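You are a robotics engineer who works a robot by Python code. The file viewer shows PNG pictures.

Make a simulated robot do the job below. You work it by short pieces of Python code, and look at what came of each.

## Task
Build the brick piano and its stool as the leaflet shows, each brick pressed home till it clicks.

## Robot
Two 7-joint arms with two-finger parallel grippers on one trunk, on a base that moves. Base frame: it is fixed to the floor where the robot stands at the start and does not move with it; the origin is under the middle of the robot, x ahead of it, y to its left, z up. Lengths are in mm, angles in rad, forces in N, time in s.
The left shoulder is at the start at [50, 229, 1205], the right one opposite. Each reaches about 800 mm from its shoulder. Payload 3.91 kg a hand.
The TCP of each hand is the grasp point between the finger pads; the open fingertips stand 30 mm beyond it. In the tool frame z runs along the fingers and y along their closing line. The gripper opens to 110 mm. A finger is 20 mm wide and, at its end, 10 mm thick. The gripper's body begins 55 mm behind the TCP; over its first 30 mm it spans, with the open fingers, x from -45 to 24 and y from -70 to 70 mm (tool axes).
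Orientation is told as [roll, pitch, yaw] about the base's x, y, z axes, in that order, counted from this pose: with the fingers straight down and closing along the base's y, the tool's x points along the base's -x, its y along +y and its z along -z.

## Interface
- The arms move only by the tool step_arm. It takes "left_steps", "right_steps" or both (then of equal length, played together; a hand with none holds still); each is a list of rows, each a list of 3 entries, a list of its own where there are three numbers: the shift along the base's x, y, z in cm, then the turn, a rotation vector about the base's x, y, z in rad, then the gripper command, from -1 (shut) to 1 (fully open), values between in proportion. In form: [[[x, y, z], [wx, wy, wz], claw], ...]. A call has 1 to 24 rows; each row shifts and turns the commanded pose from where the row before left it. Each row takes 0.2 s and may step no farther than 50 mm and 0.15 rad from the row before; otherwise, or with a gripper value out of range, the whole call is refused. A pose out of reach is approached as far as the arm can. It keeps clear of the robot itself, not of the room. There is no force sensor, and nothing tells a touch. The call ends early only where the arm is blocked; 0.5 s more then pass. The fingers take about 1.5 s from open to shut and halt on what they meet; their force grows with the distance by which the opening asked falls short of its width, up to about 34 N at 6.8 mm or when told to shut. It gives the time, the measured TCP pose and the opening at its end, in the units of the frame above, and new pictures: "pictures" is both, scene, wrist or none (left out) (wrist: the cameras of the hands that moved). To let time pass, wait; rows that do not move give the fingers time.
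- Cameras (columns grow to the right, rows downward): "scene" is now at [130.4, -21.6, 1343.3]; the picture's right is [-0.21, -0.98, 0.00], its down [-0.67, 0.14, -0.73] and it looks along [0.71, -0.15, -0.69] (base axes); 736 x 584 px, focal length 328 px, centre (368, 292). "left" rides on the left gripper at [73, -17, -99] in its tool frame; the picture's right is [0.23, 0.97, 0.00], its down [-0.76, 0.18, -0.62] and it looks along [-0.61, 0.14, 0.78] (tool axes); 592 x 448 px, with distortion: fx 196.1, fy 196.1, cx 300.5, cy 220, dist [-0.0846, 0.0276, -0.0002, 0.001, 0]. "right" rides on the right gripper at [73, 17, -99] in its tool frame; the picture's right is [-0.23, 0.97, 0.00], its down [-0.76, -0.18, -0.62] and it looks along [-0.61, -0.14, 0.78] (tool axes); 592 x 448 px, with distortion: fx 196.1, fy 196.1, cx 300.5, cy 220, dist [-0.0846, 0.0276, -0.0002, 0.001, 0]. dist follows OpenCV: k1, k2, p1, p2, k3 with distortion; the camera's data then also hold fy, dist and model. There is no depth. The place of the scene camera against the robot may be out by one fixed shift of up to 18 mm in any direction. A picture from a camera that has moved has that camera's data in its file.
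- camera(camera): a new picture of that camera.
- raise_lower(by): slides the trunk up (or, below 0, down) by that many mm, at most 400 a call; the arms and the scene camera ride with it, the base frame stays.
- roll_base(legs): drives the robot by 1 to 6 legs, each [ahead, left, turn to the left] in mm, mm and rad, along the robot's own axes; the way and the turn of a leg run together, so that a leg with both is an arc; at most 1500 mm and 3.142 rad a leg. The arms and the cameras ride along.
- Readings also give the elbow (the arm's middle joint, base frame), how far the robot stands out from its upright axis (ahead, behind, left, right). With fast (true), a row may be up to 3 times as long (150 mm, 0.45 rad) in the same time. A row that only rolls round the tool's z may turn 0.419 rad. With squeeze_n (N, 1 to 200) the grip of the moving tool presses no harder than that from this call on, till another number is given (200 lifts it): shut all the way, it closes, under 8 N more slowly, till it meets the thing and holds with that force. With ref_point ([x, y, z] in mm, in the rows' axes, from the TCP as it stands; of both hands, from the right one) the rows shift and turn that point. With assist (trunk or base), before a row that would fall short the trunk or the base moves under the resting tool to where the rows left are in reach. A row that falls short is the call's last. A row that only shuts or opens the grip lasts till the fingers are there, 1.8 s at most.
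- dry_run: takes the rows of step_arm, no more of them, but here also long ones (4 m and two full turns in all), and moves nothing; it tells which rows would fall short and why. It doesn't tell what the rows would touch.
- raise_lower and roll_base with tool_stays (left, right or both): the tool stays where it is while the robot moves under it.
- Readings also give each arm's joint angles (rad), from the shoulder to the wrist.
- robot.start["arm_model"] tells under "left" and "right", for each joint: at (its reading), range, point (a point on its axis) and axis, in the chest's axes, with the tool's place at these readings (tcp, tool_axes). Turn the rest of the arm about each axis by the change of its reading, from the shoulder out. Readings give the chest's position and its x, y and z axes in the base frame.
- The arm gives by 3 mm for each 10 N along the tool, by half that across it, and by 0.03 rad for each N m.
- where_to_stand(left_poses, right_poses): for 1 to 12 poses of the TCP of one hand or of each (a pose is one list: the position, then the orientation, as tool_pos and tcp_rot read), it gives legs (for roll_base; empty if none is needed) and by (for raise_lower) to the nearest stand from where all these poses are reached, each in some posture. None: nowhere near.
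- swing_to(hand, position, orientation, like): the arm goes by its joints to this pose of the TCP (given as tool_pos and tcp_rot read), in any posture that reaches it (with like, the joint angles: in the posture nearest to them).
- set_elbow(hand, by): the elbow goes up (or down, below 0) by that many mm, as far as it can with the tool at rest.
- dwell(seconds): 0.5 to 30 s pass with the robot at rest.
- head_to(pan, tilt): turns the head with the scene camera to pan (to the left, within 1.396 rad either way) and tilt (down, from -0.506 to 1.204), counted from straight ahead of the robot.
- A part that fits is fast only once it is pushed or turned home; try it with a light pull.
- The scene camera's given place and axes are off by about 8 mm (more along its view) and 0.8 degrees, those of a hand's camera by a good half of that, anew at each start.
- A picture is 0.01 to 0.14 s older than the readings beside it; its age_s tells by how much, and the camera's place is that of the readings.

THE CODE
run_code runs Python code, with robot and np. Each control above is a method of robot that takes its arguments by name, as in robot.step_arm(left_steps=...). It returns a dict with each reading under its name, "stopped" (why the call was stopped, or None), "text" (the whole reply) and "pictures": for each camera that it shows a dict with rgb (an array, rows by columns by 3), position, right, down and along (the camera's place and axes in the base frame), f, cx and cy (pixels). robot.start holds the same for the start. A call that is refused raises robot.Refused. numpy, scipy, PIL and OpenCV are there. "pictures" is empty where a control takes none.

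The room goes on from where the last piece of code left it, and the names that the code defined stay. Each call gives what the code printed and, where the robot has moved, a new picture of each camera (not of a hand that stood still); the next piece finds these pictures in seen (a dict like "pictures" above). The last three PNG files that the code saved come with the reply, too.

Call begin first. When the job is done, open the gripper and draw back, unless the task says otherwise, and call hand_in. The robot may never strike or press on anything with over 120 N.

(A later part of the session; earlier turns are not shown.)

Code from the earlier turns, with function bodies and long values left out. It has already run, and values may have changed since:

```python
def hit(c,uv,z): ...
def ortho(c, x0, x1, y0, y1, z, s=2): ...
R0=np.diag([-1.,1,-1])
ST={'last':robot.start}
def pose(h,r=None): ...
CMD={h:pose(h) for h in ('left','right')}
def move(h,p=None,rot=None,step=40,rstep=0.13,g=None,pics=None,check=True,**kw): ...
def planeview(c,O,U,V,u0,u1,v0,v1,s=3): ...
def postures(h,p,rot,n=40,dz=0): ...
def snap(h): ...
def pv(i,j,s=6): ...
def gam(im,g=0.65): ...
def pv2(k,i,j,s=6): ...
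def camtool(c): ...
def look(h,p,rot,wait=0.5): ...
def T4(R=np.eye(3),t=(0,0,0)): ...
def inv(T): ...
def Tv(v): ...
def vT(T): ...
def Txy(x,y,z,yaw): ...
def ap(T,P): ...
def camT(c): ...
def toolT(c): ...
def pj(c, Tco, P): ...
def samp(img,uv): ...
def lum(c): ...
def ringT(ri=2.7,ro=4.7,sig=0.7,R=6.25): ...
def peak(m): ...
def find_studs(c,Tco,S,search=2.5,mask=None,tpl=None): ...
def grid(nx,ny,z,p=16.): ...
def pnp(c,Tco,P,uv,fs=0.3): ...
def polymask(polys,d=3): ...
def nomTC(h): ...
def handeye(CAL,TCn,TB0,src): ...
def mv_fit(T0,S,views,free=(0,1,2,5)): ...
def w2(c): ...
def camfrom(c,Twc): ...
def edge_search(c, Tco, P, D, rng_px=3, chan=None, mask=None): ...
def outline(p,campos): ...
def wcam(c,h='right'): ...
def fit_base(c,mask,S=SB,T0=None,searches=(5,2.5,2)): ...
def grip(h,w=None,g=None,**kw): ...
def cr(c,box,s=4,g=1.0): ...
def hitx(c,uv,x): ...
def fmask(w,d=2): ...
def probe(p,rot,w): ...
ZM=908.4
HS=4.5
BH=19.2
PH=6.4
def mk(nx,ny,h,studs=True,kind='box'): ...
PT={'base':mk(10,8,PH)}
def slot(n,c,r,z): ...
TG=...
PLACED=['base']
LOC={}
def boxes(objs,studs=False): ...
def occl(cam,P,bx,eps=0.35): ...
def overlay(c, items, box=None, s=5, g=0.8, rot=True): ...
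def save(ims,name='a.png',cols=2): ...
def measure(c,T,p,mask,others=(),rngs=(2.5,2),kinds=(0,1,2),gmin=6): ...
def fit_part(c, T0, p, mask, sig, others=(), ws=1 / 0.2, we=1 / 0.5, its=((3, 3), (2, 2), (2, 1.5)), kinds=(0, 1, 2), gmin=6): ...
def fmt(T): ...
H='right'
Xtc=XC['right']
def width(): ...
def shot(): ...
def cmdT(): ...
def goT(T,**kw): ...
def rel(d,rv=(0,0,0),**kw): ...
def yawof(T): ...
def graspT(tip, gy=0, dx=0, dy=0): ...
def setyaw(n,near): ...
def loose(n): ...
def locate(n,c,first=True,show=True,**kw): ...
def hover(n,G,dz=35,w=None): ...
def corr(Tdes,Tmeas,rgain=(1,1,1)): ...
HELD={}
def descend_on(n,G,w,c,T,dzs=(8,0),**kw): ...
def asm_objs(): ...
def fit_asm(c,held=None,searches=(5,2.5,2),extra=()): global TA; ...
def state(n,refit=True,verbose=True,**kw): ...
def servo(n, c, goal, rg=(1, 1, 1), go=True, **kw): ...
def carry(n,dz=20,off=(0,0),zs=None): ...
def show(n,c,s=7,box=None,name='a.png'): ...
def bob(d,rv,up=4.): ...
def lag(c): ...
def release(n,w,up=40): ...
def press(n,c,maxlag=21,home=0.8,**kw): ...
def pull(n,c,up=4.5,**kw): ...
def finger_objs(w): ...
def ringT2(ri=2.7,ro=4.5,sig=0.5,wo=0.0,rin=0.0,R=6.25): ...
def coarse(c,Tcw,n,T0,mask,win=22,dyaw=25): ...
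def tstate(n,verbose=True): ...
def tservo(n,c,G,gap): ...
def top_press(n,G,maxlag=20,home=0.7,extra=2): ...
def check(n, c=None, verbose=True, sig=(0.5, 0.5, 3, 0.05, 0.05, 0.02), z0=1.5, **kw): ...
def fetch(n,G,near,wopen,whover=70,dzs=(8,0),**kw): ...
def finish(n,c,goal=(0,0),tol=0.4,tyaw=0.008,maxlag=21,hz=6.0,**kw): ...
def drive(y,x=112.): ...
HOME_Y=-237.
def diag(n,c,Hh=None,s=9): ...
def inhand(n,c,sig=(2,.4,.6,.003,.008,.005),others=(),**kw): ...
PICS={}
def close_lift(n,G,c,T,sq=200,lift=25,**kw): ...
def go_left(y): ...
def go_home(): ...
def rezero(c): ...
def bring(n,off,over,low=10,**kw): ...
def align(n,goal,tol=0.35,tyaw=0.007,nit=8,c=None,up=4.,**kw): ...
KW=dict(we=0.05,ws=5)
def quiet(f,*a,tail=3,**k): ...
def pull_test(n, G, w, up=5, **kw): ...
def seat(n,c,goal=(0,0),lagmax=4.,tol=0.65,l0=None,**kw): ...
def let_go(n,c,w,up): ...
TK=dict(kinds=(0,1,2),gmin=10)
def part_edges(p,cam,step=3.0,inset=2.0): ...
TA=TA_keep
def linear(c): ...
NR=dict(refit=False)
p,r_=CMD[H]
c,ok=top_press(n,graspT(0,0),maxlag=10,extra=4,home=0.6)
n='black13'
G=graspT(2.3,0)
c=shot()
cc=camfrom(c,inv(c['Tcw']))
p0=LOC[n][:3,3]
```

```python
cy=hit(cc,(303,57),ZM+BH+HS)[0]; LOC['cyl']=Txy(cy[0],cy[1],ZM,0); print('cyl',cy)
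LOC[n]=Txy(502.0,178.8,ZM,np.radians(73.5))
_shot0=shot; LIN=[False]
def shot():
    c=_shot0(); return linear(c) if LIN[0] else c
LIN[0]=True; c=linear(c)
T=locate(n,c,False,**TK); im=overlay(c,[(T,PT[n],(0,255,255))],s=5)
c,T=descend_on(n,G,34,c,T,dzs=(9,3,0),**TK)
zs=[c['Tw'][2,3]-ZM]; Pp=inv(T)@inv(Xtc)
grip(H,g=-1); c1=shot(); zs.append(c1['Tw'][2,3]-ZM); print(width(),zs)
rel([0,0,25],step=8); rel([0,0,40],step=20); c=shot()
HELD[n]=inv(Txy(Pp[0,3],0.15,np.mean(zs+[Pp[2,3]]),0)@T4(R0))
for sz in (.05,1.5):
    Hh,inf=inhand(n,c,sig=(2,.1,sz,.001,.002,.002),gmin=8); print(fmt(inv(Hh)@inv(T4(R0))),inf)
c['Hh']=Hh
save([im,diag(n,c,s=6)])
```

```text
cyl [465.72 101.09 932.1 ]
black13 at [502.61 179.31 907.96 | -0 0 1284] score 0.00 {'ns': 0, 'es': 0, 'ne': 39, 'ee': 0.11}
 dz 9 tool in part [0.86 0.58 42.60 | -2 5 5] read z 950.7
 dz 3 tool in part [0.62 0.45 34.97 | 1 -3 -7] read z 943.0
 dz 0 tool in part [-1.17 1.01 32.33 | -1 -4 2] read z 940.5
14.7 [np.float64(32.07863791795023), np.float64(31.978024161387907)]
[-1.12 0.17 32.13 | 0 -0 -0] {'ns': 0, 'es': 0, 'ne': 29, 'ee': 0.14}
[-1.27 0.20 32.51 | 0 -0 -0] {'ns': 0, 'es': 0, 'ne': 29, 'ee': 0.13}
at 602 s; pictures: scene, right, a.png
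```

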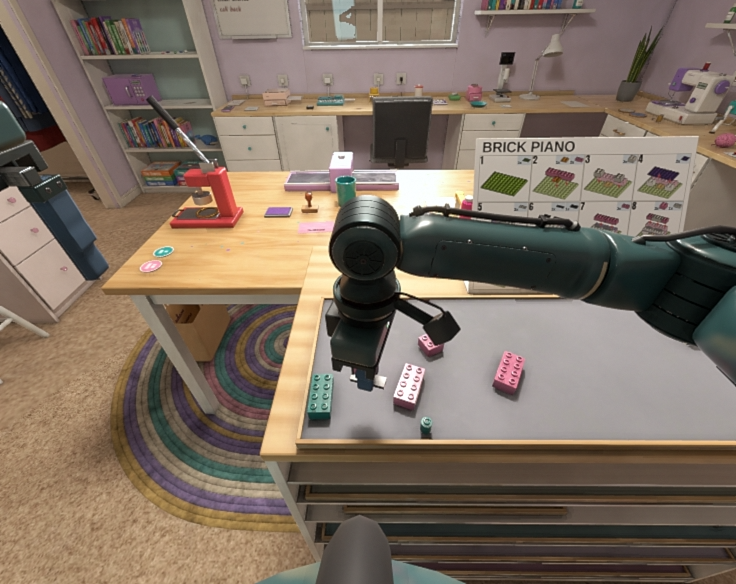

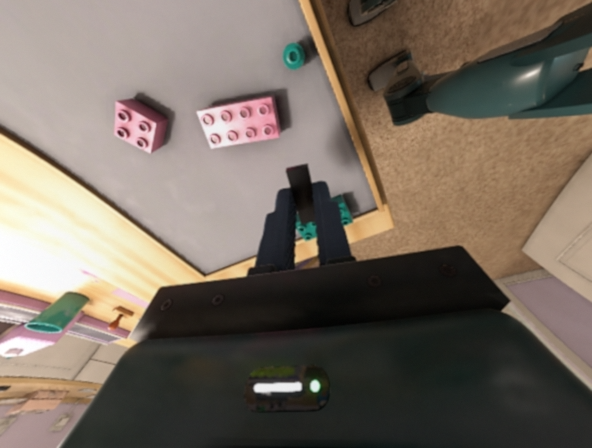

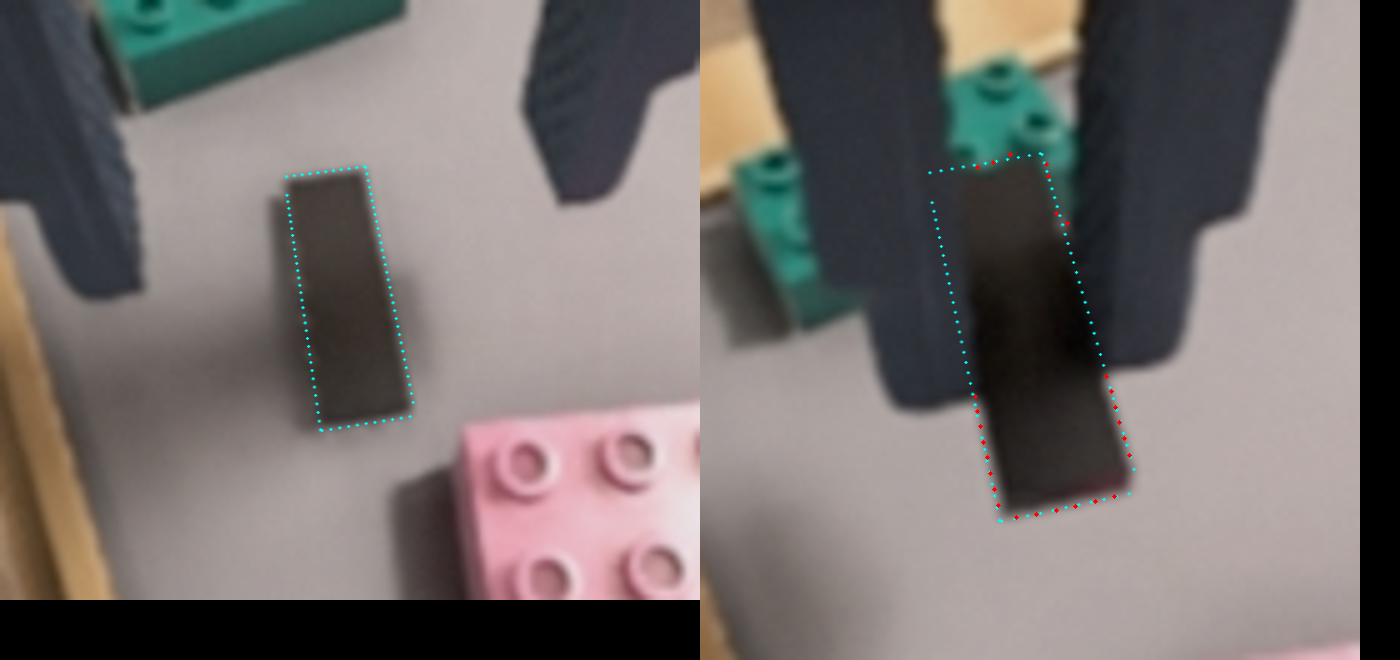

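```python
HELD[n]=inv(Txy(-1.2,0.17,32.3,0)@T4(R0)); LIN[0]=False
def toolz(c): return (inv(c['Ta'])@inv(Xtc))[2,3]+ZM if 'Ta' in c else c['Tw'][2,3]
def lag(c): return toolz(c)-CMD[H][0][2]
def rezero(c):
    p,r=CMD[H]; p=p.copy(); p[2]=toolz(c)-1.0; CMD[H]=(p,r)
def state(n,refit=True,verbose=True,**kw):
    c=shot(); Ta,inf=fit_asm(c,n); i2=None
    if refit: Hh,i2=inhand(n,c,others=[(Ta@T,p) for T,p in asm_objs()],**kw)
    else: Hh=HELD[n]
    E=inv(TG[n])@inv(Ta)@inv(Xtc)@Hh
    c.update(Ta=Ta,Hh=Hh,E=E)
    if verbose: print('E',fmt(E),'| hand',fmt(inv(Hh)@inv(T4(R0))),'| lag %.1f'%lag(c),'| asm',inf['n'],inf['e'],inf['W'],i2 and tuple(i2.values()))
    return c
go_home()
c=bring(n,(0,0),12,low=12,**NR)
c,ok=align(n,(0,0,6.0),tol=0.55,tyaw=0.012,c=c,nit=5,**NR); print(ok); rezero(c)
c=seat(n,c,(0,0),lagmax=3.5,**NR)
show(n,c,s=8)
```

```text
base at [109.5, -247.4, 0.008]
E [-0.23 -1.59 22.28 | -23 -1 -20] | hand [-1.20 0.17 32.30 | 0 0 0] | lag 4.3 | asm 38 0.11 [578.86 -623.25 908.46 | 0 1 -100] None
E [-1.43 0.95 11.34 | 3 4 -2] | hand [-1.20 0.17 32.30 | 0 0 0] | lag 3.6 | asm 39 0.11 [578.65 -624.02 908.62 | -1 2 -102] None
E [0.86 0.81 12.93 | 3 3 -2] | hand [-1.20 0.17 32.30 | 0 0 0] | lag 4.7 | asm 39 0.11 [579.24 -623.24 908.00 | -0 0 -99] None
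E [0.32 -1.39 5.18 | 3 2 -2] | hand [-1.20 0.17 32.30 | 0 0 0] | lag 0.2 | asm 36 0.09 [579.19 -623.37 908.35 | 0 2 -102] None
E [-0.33 -0.04 7.20 | 3 3 -3] | hand [-1.20 0.17 32.30 | 0 0 0] | lag 1.4 | asm 37 0.1 [579.24 -624.16 908.59 | -1 2 -100] None
E [0.73 0.04 5.72 | 3 3 -3] | hand [-1.20 0.17 32.30 | 0 0 0] | lag 1.1 | asm 38 0.1 [579.68 -623.30 908.50 | -1 2 -100] None
E [-0.11 -0.90 5.04 | 3 3 -2] | hand [-1.20 0.17 32.30 | 0 0 0] | lag 0.2 | asm 36 0.11 [578.27 -623.77 908.05 | -0 2 -101] None
E [-0.16 0.43 6.90 | 4 3 -2] | hand [-1.20 0.17 32.30 | 0 0 0] | lag 1.1 | asm 38 0.1 [578.99 -623.63 908.65 | -1 1 -103] None
True
E [-0.09 -0.21 5.81 | 3 2 -2] | hand [-1.20 0.17 32.30 | 0 0 0] | lag 1.2 | asm 36 0.09 [579.11 -623.25 908.00 | 0 2 -102] None
E [-0.23 0.51 4.71 | 3 2 -3] | hand [-1.20 0.17 32.30 | 0 0 0] | lag 1.4 | asm 38 0.1 [579.23 -622.95 907.91 | -0 2 -102] None
E [-0.17 0.45 3.67 | 2 1 -3] | hand [-1.20 0.17 32.30 | 0 0 0] | lag 1.7 | asm 38 0.1 [578.86 -624.58 909.17 | -1 2 -100] None
E [0.34 -0.02 2.77 | 2 1 -0] | hand [-1.20 0.17 32.30 | 0 0 0] | lag 2.1 | asm 38 0.11 [578.56 -622.40 908.14 | 0 2 -102] None
E [0.33 -0.03 2.68 | 2 0 -0] | hand [-1.20 0.17 32.30 | 0 0 0] | lag 3.3 | asm 38 0.11 [578.56 -622.42 908.02 | 0 1 -102] None
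E [0.36 -0.02 1.43 | 2 2 -1] | hand [-1.20 0.17 32.30 | 0 0 0] | lag 3.3 | asm 38 0.11 [579.02 -623.12 908.66 | 0 3 -103] None
E [0.36 -0.02 1.40 | 3 2 -1] | hand [-1.20 0.17 32.30 | 0 0 0] | lag 4.6 | asm 38 0.1 [579.10 -623.14 908.72 | 0 2 -103] None
at 625 s; pictures: scene, right, left, a.png
```

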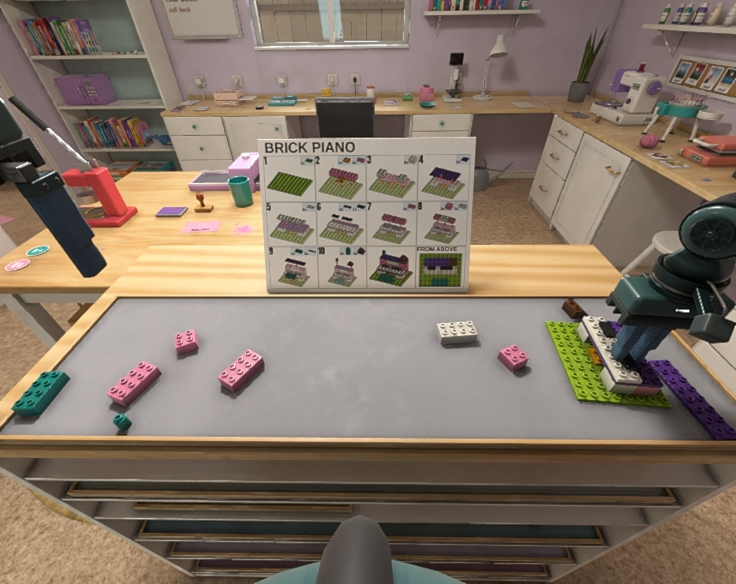

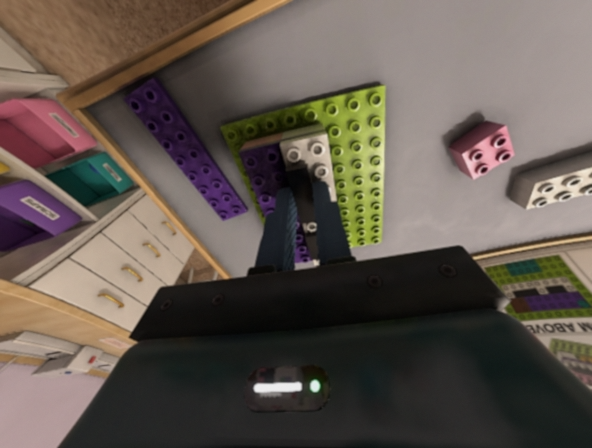

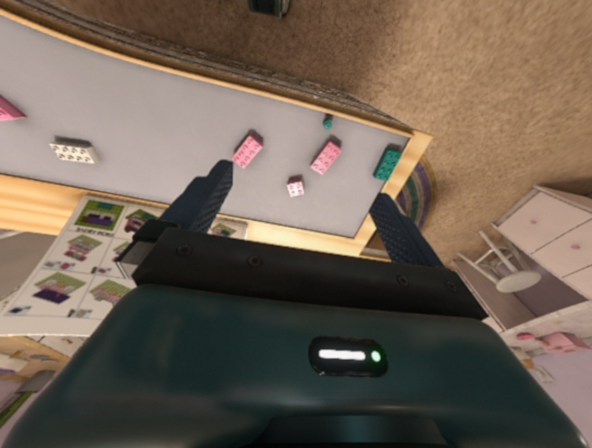

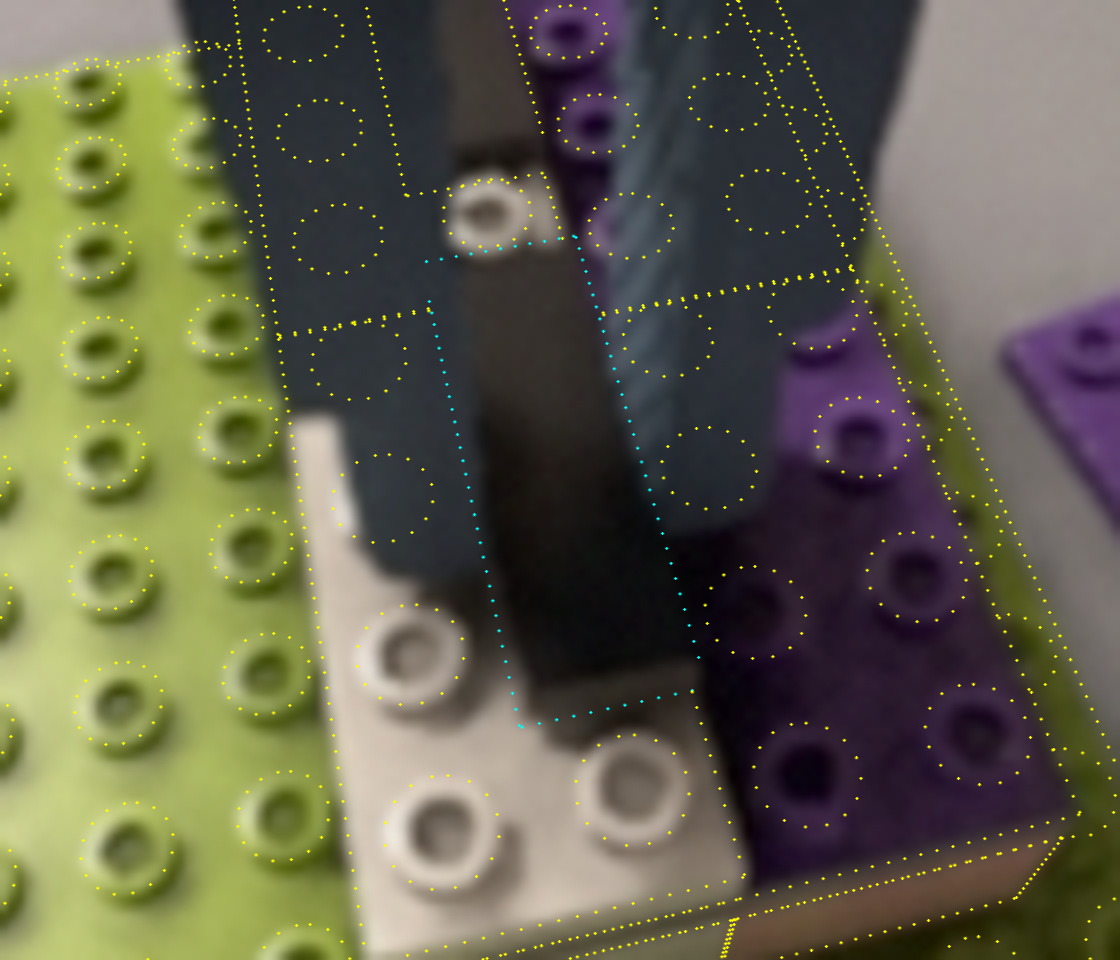

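```python
rel([0,0,lag(c)-0.8]); grip(H,21); rel([0,0,14],step=4); grip(H,0)
c,ok=top_press(n,graspT(0,0),maxlag=11,extra=5,home=0.4); print('home',ok)
for dx in (-13,13):
    c,ok=quiet(top_press,n,graspT(0,0,dx=dx),maxlag=7,extra=4,home=0.6,tail=2); print(ok)
grip(H,110); rel([0,0,25]); PLACED.append(n)
goT(TA@Txy(0,-5,105,-np.pi/2)@T4(R0))
c=linear(shot())
for m in ('black12','black13'): c=check(m,c,z0=0,sig=(.3,.3,2,.02,.02,.01))
save(overlay(c,[(c['Ta']@T,p,None) for T,p in asm_objs()],(170,70,450,260),5))
```

```text
tool [-0.14 -1.74 48.66 | 1 0 5] gap 12.26 | lag 1.8 | asm 43 0.13 [578.68 -619.93 908.61 | -0 1 -105]
tool [-0.14 -1.90 44.55 | 1 1 5] gap 8.15 | lag 0.9 | asm 44 0.1 [578.97 -620.68 908.25 | 0 1 -106]
tool [-0.59 1.16 41.19 | -1 1 -4] gap 4.79 | lag 0.2 | asm 43 0.1 [578.87 -620.46 908.76 | -1 1 -104]
tool [-0.64 1.23 37.54 | -0 -1 -4] gap 1.14 | lag -0.4 | asm 43 0.1 [578.89 -620.67 907.77 | -2 3 -105]
tool [-0.72 1.17 37.47 | 1 -3 -4] gap 1.07 | lag 2.5 | asm 43 0.09 [579.44 -620.45 908.23 | -1 2 -105]
tool [-0.76 1.22 35.94 | -0 -3 -5] gap -0.46 | lag 4.0 | asm 43 0.11 [578.26 -619.78 908.30 | -1 1 -104]
tool [-0.79 1.22 35.81 | -1 -5 -5] gap -0.59 | lag 8.8 | asm 43 0.13 [577.62 -620.17 908.05 | -1 3 -105]
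home True
tool [-13.54 -0.67 36.05 | -4 -6 4] gap -0.35 | lag 4.0 | asm 40 0.1 [578.80 -619.79 908.18 | -0 1 -107]
tool [-13.61 -0.62 35.88 | -5 -8 3] gap -0.52 | lag 7.6 | asm 40 0.1 [578.37 -620.19 908.89 | 0 2 -106]
True
tool [12.46 0.68 36.02 | 1 -5 5] gap -0.38 | lag 3.0 | asm 45 0.1 [578.70 -620.59 907.49 | -1 2 -106]
tool [12.37 0.72 35.97 | -1 -7 5] gap -0.43 | lag 6.9 | asm 45 0.11 [578.60 -620.04 907.74 | -1 1 -107]
True
check black12 [-0.43 -0.18 0.27 | 4 -5 0] {'ns': 0, 'es': 0, 'ne': 34, 'ee': 0.18} 52 0.14
check black13 [-0.10 -0.12 0.50 | 1 -8 0] {'ns': 0, 'es': 0, 'ne': 50, 'ee': 0.16} 50 0.14
at 647 s; pictures: scene, right, a.png
```

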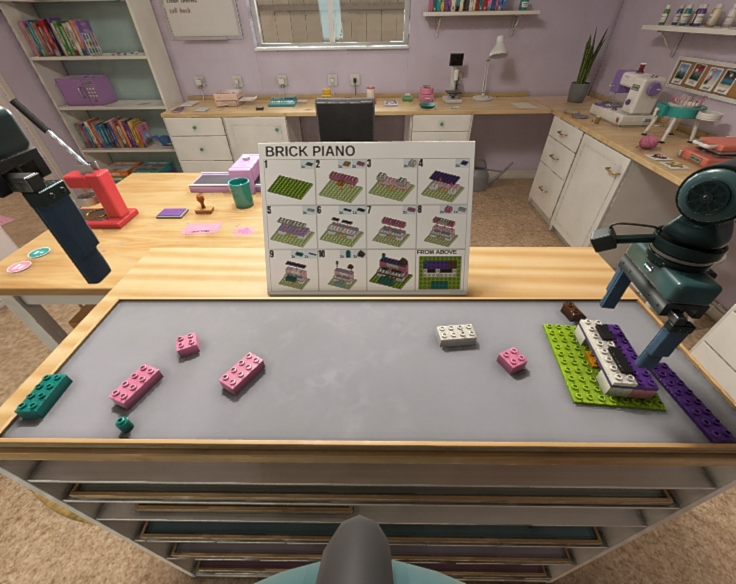

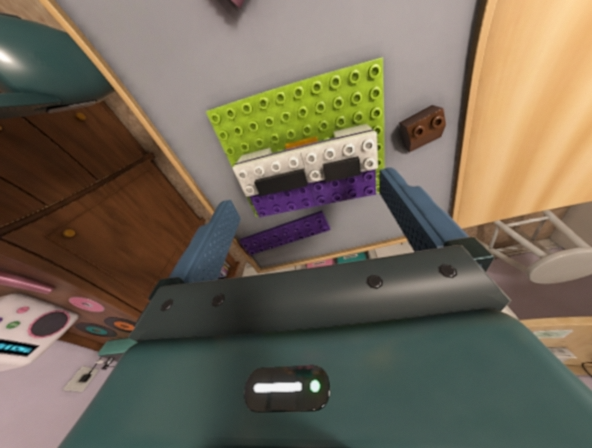

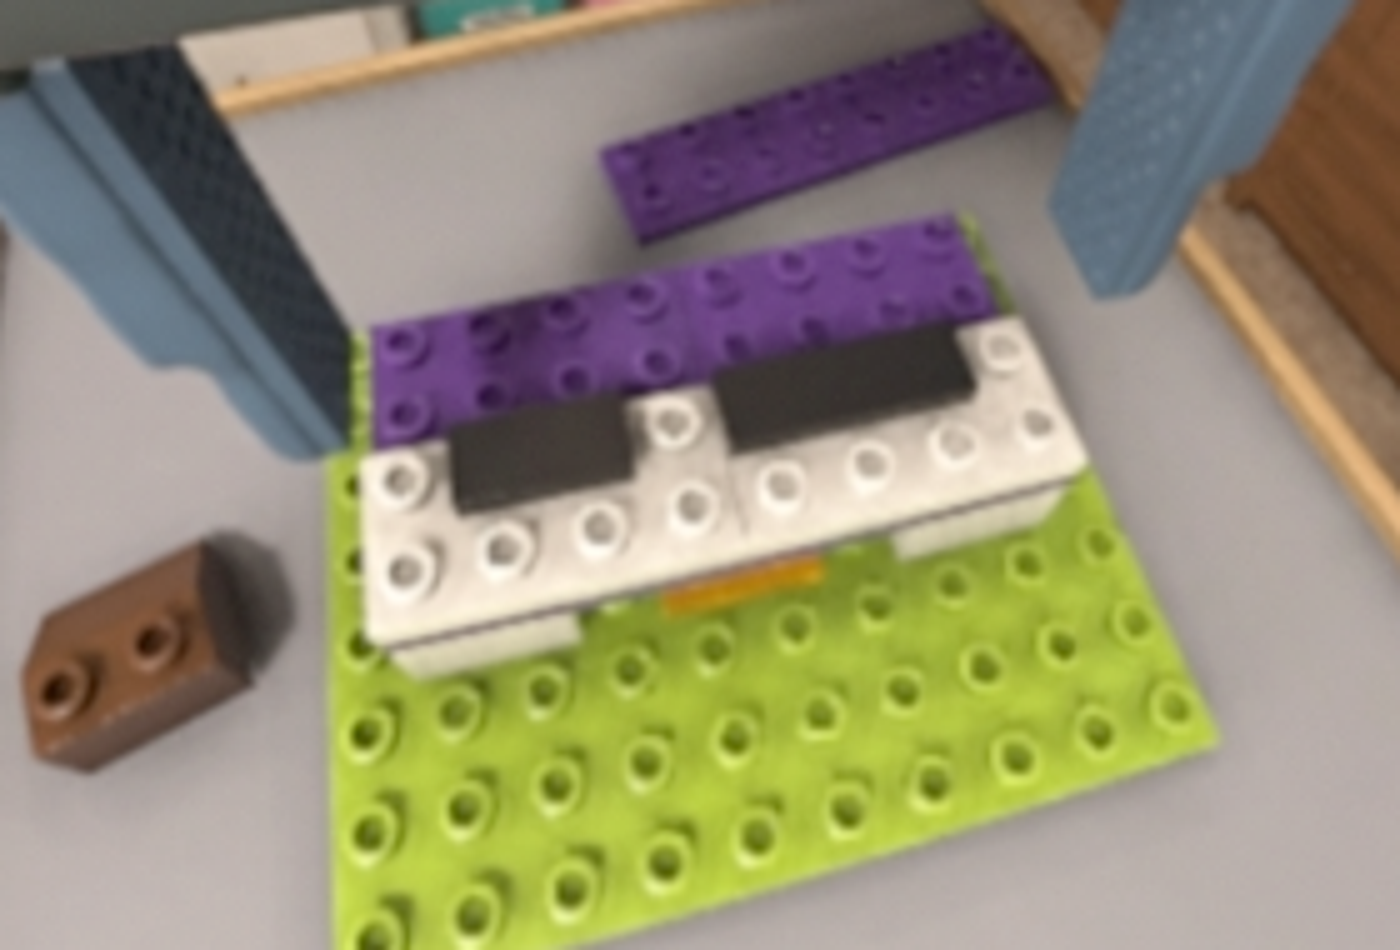

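```python
go_left(0)
n='pinkA'; G=graspT(12,0)
c,T,im=fetch(n,G,-0.5,48)
c,T=descend_on(n,G,46,c,T,dzs=(9,3,0))
c=close_lift(n,G,c,T)
go_home()
c=bring(n,(0,-2.2),20,low=10,**KW)
save([im,show(n,c,s=5,name=None)])
```

```text
base at [112.9, -10.5, 0.007]
pinkA at [553.84 -41.23 909.24 | 0 1 -542] score 0.21 {'ns': 8, 'es': 0.08, 'ne': 76, 'ee': 0.18}
 dz 9 tool in part [0.97 -1.19 51.26 | 2 1 -5] read z 959.6
 dz 3 tool in part [-0.88 0.83 44.04 | 3 -1 4] read z 951.4
 dz 0 tool in part [0.13 0.45 43.19 | 2 -2 -4] read z 951.4
shut: width 30.5 read z 951.3 [0.27 0.28 43.20 | 1 1 -2] {'ns': 8, 'es': 0.25, 'ne': 73, 'ee': 0.17}
held: tool in part [0.20 0.32 43.41 | 1 2 -4] {'ns': 8, 'es': 0.18, 'ne': 73, 'ee': 0.2} width 30.5
base at [111.7, -228.3, 0.002]
E [-2.20 -3.86 27.39 | -30 -0 -27] | hand [1.14 -0.01 44.71 | 1 -1 -1] | lag 2.7 | asm 39 0.15 [579.35 -619.75 907.59 | 2 1 -105] (8, 0.16, 70, 0.47)
E [0.40 -2.30 20.20 | -3 2 -0] | hand [1.18 -0.01 44.68 | 1 -0 -1] | lag 2.8 | asm 36 0.15 [579.04 -618.96 908.52 | 2 1 -104] (8, 0.16, 67, 0.46)
E [-0.25 -1.46 9.84 | -4 3 -1] | hand [1.17 -0.02 44.69 | 1 -1 -1] | lag 2.7 | asm 36 0.16 [579.45 -619.96 908.38 | 2 1 -104] (8, 0.17, 64, 0.42)
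at 671 s; pictures: scene, right, left, a.png
```

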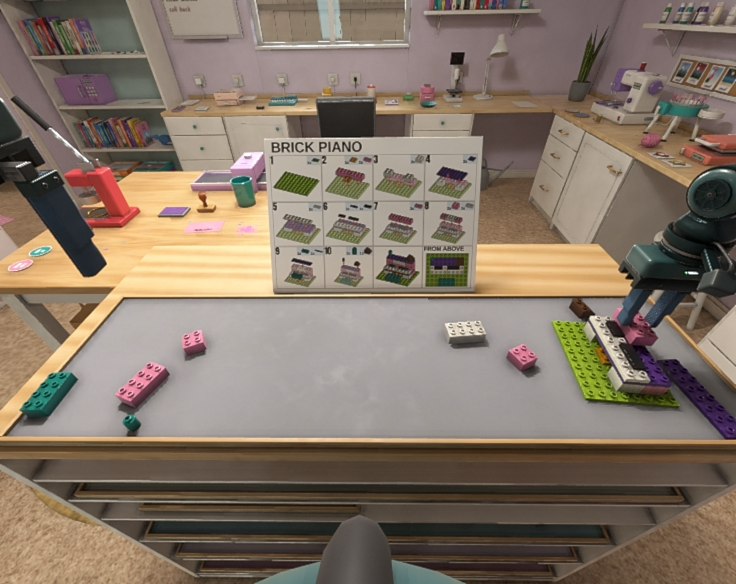

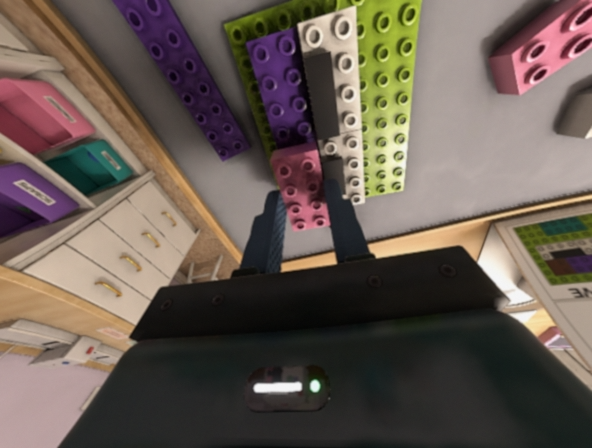

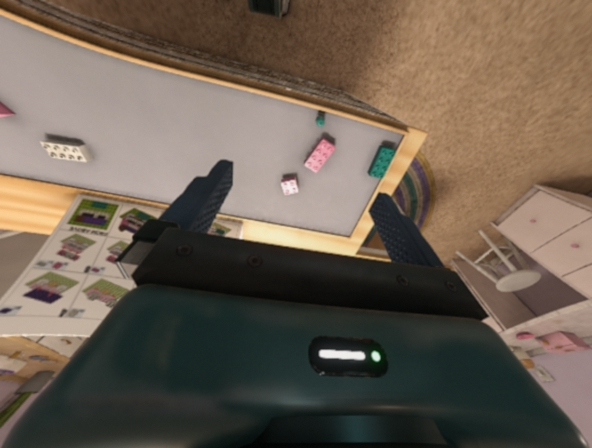

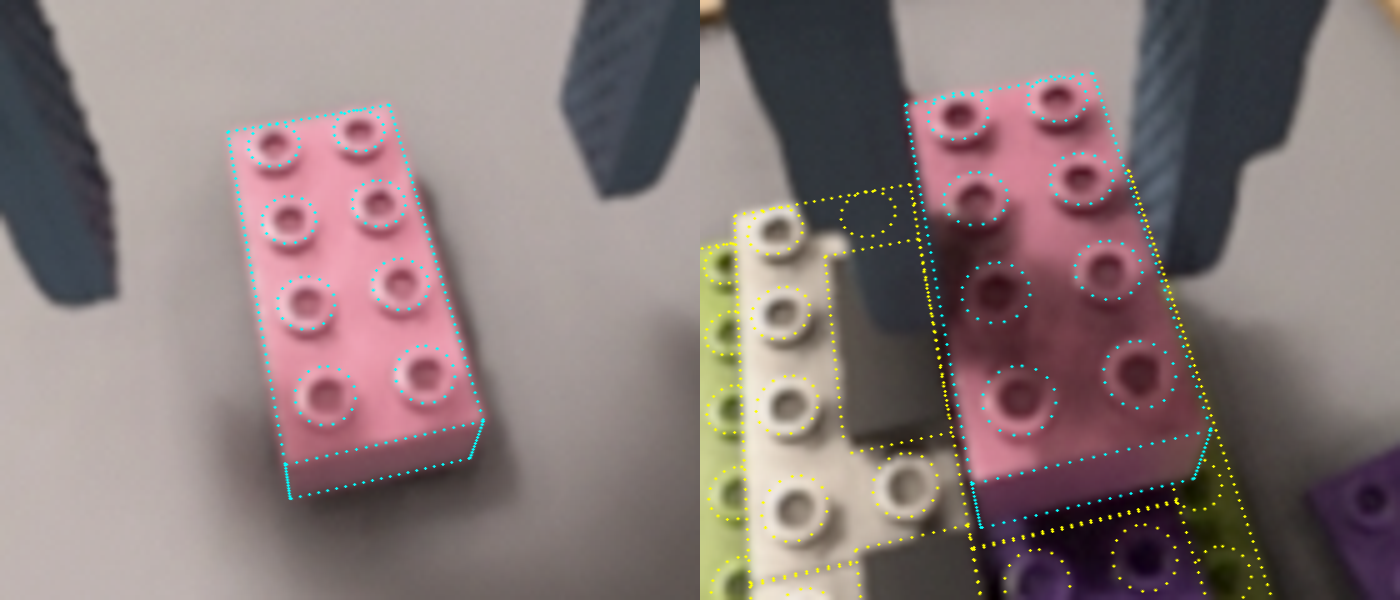

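```python
oth=[(c['Ta']@T,p) for T,p in asm_objs()]
for kw in (dict(we=0.05,ws=5),dict(we=2,ws=5),dict(we=2,ws=.01)):
    Hh,inf=inhand(n,c,sig=(3,.4,3,.003,.1,.005),others=oth,**kw); print(kw,fmt(inv(Hh)@inv(T4(R0))),inf)
Hh,inf=inhand(n,c,sig=(3,.4,3,.003,.1,.005),others=oth,we=2,ws=5)
box=(255,125,350,245)
save([cr(PICS[n][2],box,7),cr(c,box,7)])
```

```text
{'we': 0.05, 'ws': 5} [0.71 0.16 46.18 | 1 17 -2] {'ns': 8, 'es': 0.1, 'ne': 66, 'ee': 0.27}
{'we': 2, 'ws': 5} [0.76 0.14 45.78 | 1 10 -0] {'ns': 8, 'es': 0.12, 'ne': 66, 'ee': 0.2}
{'we': 2, 'ws': 0.01} [0.72 0.18 45.65 | 1 8 1] {'ns': 8, 'es': 0.16, 'ne': 65, 'ee': 0.19}
at 671 s; pictures: a.png
```

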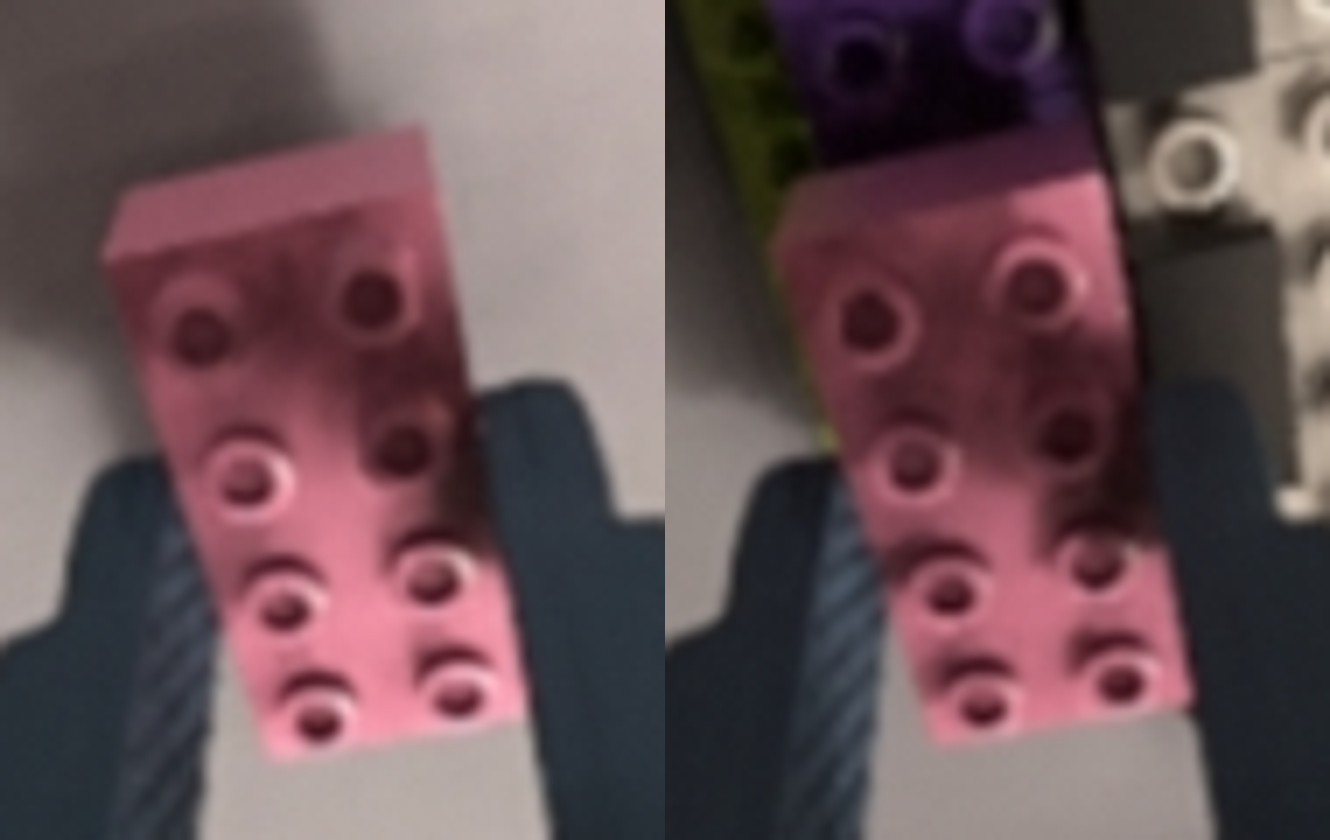

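```python
HELD[n]=Hh
KB=dict(we=0.7,ws=5)
c=state(n,**KB)
c,ok=align(n,(0,-0.3,6.0),tol=0.55,c=c,nit=5,up=2.5,**KB); print(ok); rezero(c)
c=seat(n,c,(0,-0.1),lagmax=3.5,**KB)
show(n,c,s=7)
```

```text
E [0.72 -1.63 8.65 | -5 -10 -1] | hand [0.76 0.12 45.85 | 1 12 -1] | lag 1.0 | asm 36 0.16 [579.45 -619.96 908.38 | 2 1 -104] (8, 0.11, 66, 0.21)
E [-0.19 -0.48 5.53 | 1 -4 -1] | hand [0.78 0.11 45.77 | 1 11 -0] | lag 0.4 | asm 36 0.2 [578.75 -619.46 908.19 | 1 1 -105] (8, 0.11, 72, 0.23)
True
E [-0.19 -0.60 4.53 | -0 -4 -2] | hand [0.76 0.11 45.81 | 1 11 -0] | lag 1.3 | asm 36 0.16 [578.75 -620.09 908.56 | 0 3 -104] (8, 0.1, 72, 0.24)
E [-0.17 -0.25 3.65 | 1 -5 -2] | hand [0.75 0.12 45.86 | 1 11 -1] | lag 1.8 | asm 36 0.15 [579.05 -620.31 908.18 | 1 2 -104] (8, 0.11, 71, 0.23)
E [-0.18 -0.25 3.45 | -0 -7 -2] | hand [0.75 0.12 45.85 | 1 11 -0] | lag 2.9 | asm 36 0.18 [578.40 -620.59 908.44 | 2 1 -104] (8, 0.11, 72, 0.27)
E [-0.15 -0.24 3.39 | -1 -7 -2] | hand [0.75 0.13 45.85 | 1 11 -1] | lag 4.1 | asm 36 0.18 [578.43 -620.60 908.49 | 2 1 -105] (8, 0.11, 72, 0.24)
at 674 s; pictures: scene, right, a.png
```

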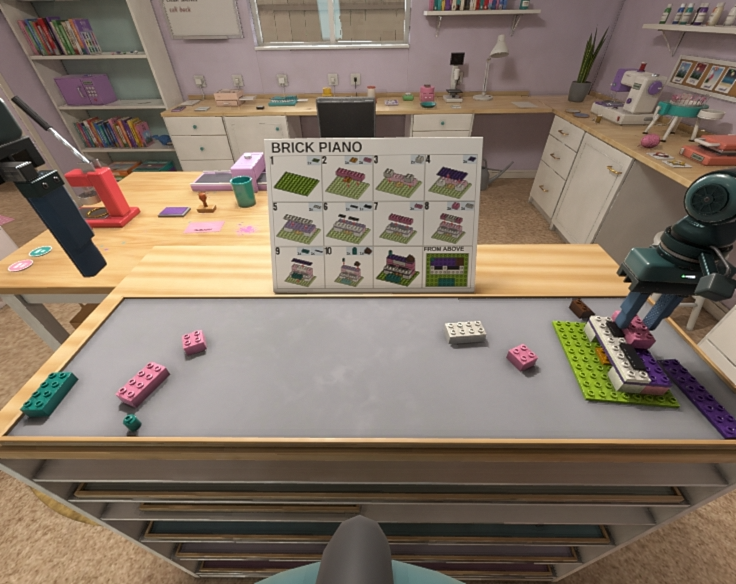

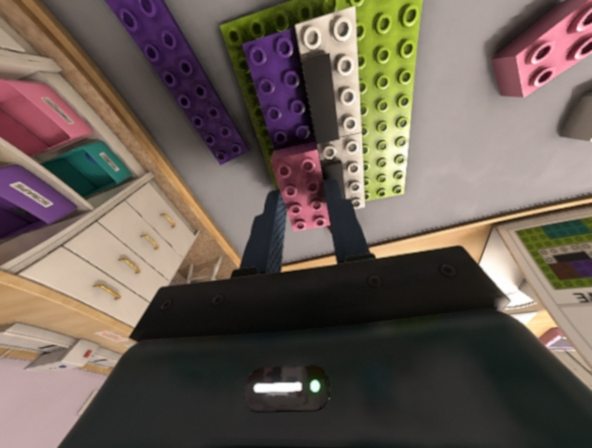

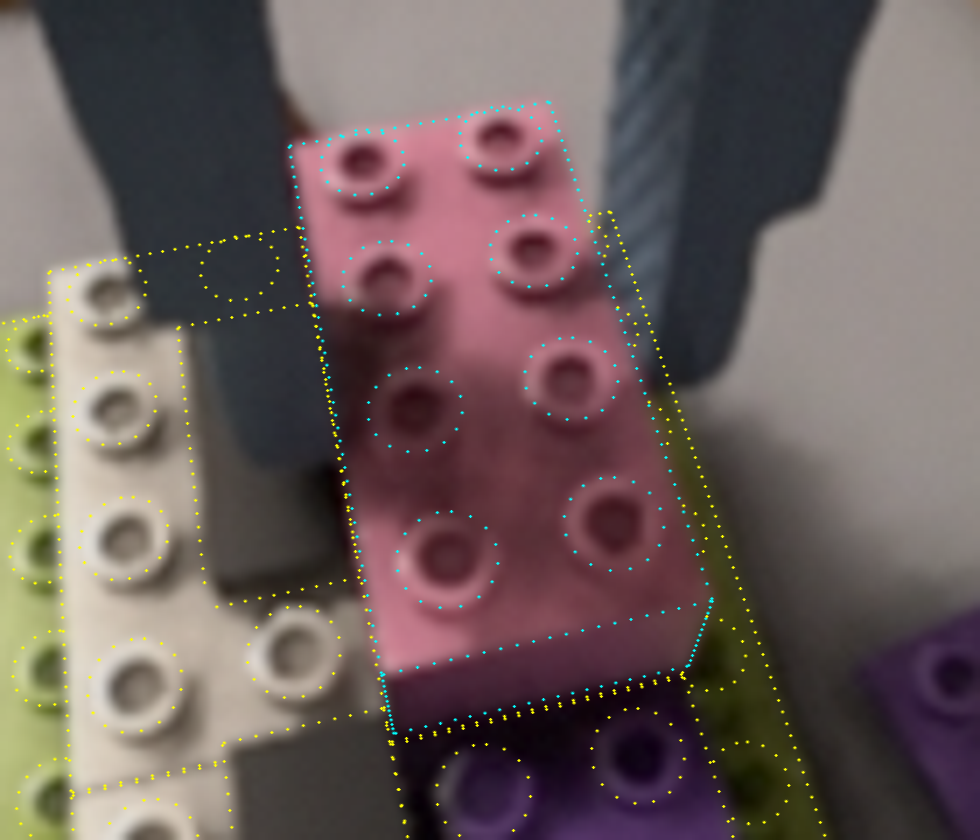

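```python
def home_from_top(n,c,wrel,gy=0,ends=(),maxlag=20,pullG=None,pullw=44,wpress=8,endlag=10):
    let_go(n,c,wrel,0); top=PT[n]['h']+HS+3.6; tip=inv(c['Hh'])[2,3]-30+3.5
    rel([0,0,top-tip+7],step=5); grip(H,max(70,wrel))
    c=check(n,z0=3,sig=(.6,.6,3,.1,.1,.02),**KW); im1=show(n,c,s=5,name=None)
    if np.abs(c['E'][:2,3]).max()>1.1 or c['E'][2,3]>4.4: save(im1); print('NOT SEATED'); return c,False
    grip(H,wpress)
    c,ok=quiet(top_press,n,graspT(0,gy),maxlag=maxlag,extra=3,home=0.5,tail=7); print('home',ok)
    for dx in ends:
        c,ok2=quiet(top_press,n,graspT(0,gy,dx=dx),maxlag=endlag,extra=endlag-3,home=0.8,tail=2); print(ok2)
    if pullG is not None: ok=quiet(pull_test,n,pullG,pullw,tail=1)
    grip(H,70); rel([0,0,10]); c=check(n,z0=0.5,sig=(.4,.4,3,.1,.1,.02),**KW)
    save([im1,show(n,c,s=5,name=None)])
    if ok: PLACED.append(n)
    return c,ok
c,ok=home_from_top(n,c,38,ends=(-16,16),pullG=graspT(14.5,0)); print(ok)
```

```text
check pinkA [0.11 -0.13 3.02 | 4 -8 -1] {'ns': 8, 'es': 0.1, 'ne': 76, 'ee': 0.27} 35 0.19
tool [0.68 0.28 56.76 | 0 -0 -2] gap 3.06 | lag 4.6 | asm 37 0.17 [577.83 -619.95 908.16 | 3 1 -104]
tool [0.66 0.27 56.43 | 0 -3 -3] gap 2.73 | lag 7.3 | asm 37 0.17 [577.81 -619.95 908.17 | 2 2 -104]
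tool [0.71 0.32 56.37 | -1 -2 -3] gap 2.67 | lag 10.2 | asm 37 0.16 [577.55 -620.53 908.12 | 1 2 -103]
tool [0.71 0.35 56.28 | -1 -2 -3] gap 2.58 | lag 12.1 | asm 37 0.18 [578.30 -620.47 907.99 | 1 1 -103]
tool [0.67 0.36 56.09 | -2 -3 -3] gap 2.39 | lag 13.9 | asm 37 0.17 [578.30 -620.45 908.00 | 1 1 -103]
tool [0.67 0.34 53.32 | -2 -2 -3] gap -0.38 | lag 13.2 | asm 37 0.15 [578.17 -619.95 907.93 | 2 1 -104]
tool [0.59 0.36 53.35 | -1 -5 -3] gap -0.35 | lag 16.2 | asm 37 0.17 [578.61 -620.71 908.19 | 2 2 -104]
home True
tool [-16.74 0.80 53.26 | 0 1 -3] gap -0.44 | lag 4.4 | asm 44 0.16 [579.14 -619.71 907.70 | 1 0 -104]
tool [-16.86 0.85 53.19 | -2 -3 -4] gap -0.51 | lag 10.0 | asm 44 0.15 [578.53 -620.37 908.41 | 1 2 -103]
True
tool [16.58 -0.33 53.63 | -1 3 -5] gap -0.07 | lag 3.4 | asm 32 0.16 [579.90 -619.55 907.54 | 3 1 -101]
tool [16.25 -0.24 53.57 | -3 -7 -6] gap -0.13 | lag 10.3 | asm 31 0.17 [579.87 -619.94 907.57 | 2 1 -102]
True
pull: hand rose 2.9, against the model 0.10
check pinkA [-0.04 -0.17 0.03 | -2 -5 -0] {'ns': 8, 'es': 0.05, 'ne': 72, 'ee': 0.22} 35 0.17
True
at 703 s; pictures: scene, right, a.png
```

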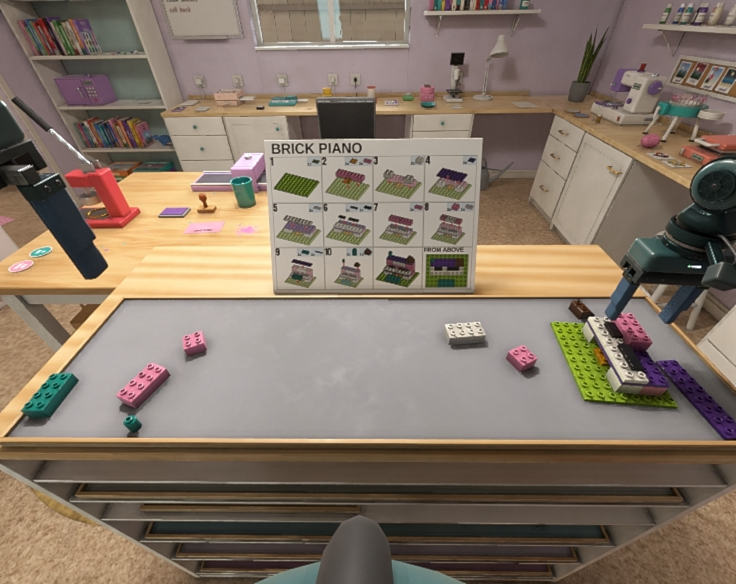

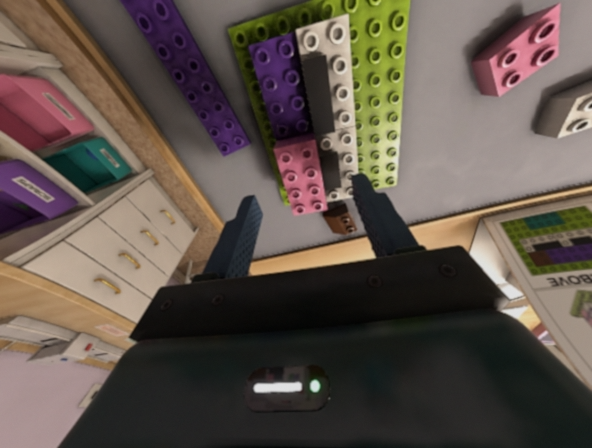

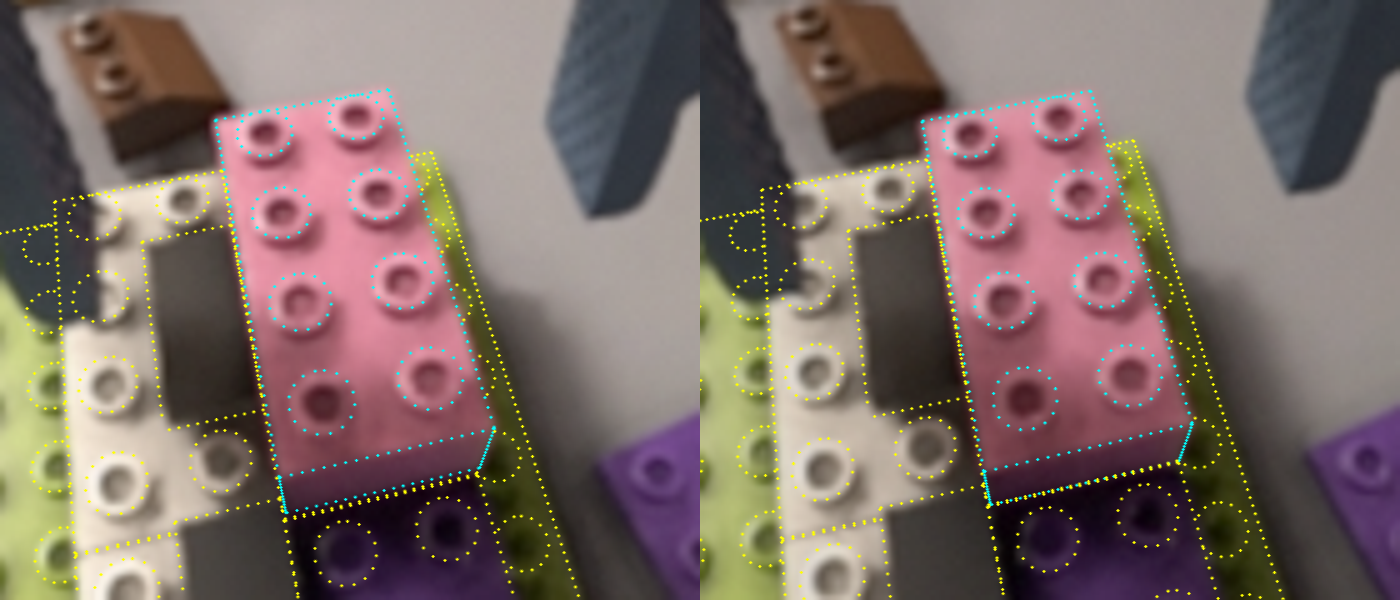

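```python
_drive0=drive
def drive(y,x=112.):
    _drive0(y,x)
    for h in ('left','right'): CMD[h]=pose(h)
def remeasure(n,c=None,others=(),**kw):
    c=c or shot()
    for k in range(2):
        Hh,inf=inhand(n,c,sig=(3,.4,2,.003,.03,.005),others=others,**kw); HELD[n]=Hh
    print('in hand now',fmt(inv(Hh)@inv(T4(R0))),inf); c['Hh']=Hh; return c
SAFE=1040
go_left(130)
SAFE=1000
n='pinkB'; G=graspT(10.3,0)
c,T,im=fetch(n,G,-0.36,48)
c,T=descend_on(n,G,46,c,T,dzs=(9,3,0))
c=close_lift(n,G,c,T)
rel([0,0,1060-CMD[H][0][2]],step=25); remeasure(n)
b=ST['last']['robot x, y, heading']; move(H,[560,b[1]-250,1060],[0,0,0]); remeasure(n)
drive(HOME_Y); c=remeasure(n); print(width())
save([im,diag(n,c,s=6)])
```

```text
base at [112.2, 123.8, 0.008]
pinkB at [530.64 116.93 908.38 | 1 0 -367] score 0.20 {'ns': 8, 'es': 0.08, 'ne': 75, 'ee': 0.14}
 dz 9 tool in part [-1.07 0.43 49.36 | 0 3 -2] read z 957.9
 dz 3 tool in part [-1.37 -0.49 43.04 | -5 -8 -2] read z 950.7
 dz 0 tool in part [0.66 1.15 41.17 | 2 2 -2] read z 949.7
shut: width 30.3 read z 949.8 [0.66 0.30 41.17 | -1 1 1] {'ns': 8, 'es': 0.19, 'ne': 73, 'ee': 0.21}
held: tool in part [0.59 0.33 41.48 | -1 3 -1] {'ns': 8, 'es': 0.15, 'ne': 73, 'ee': 0.19} width 30.3
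in hand now [0.48 0.37 41.91 | 1 11 -2] {'ns': 8, 'es': 0.1, 'ne': 71, 'ee': 0.13}
in hand now [0.52 0.33 41.81 | 2 12 -2] {'ns': 8, 'es': 0.11, 'ne': 72, 'ee': 0.15}
base at [108.0, -239.8, 0.01]
in hand now [0.54 0.25 41.83 | 3 11 -2] {'ns': 8, 'es': 0.14, 'ne': 69, 'ee': 0.2}
30.3
at 723 s; pictures: scene, right, left, a.png
```

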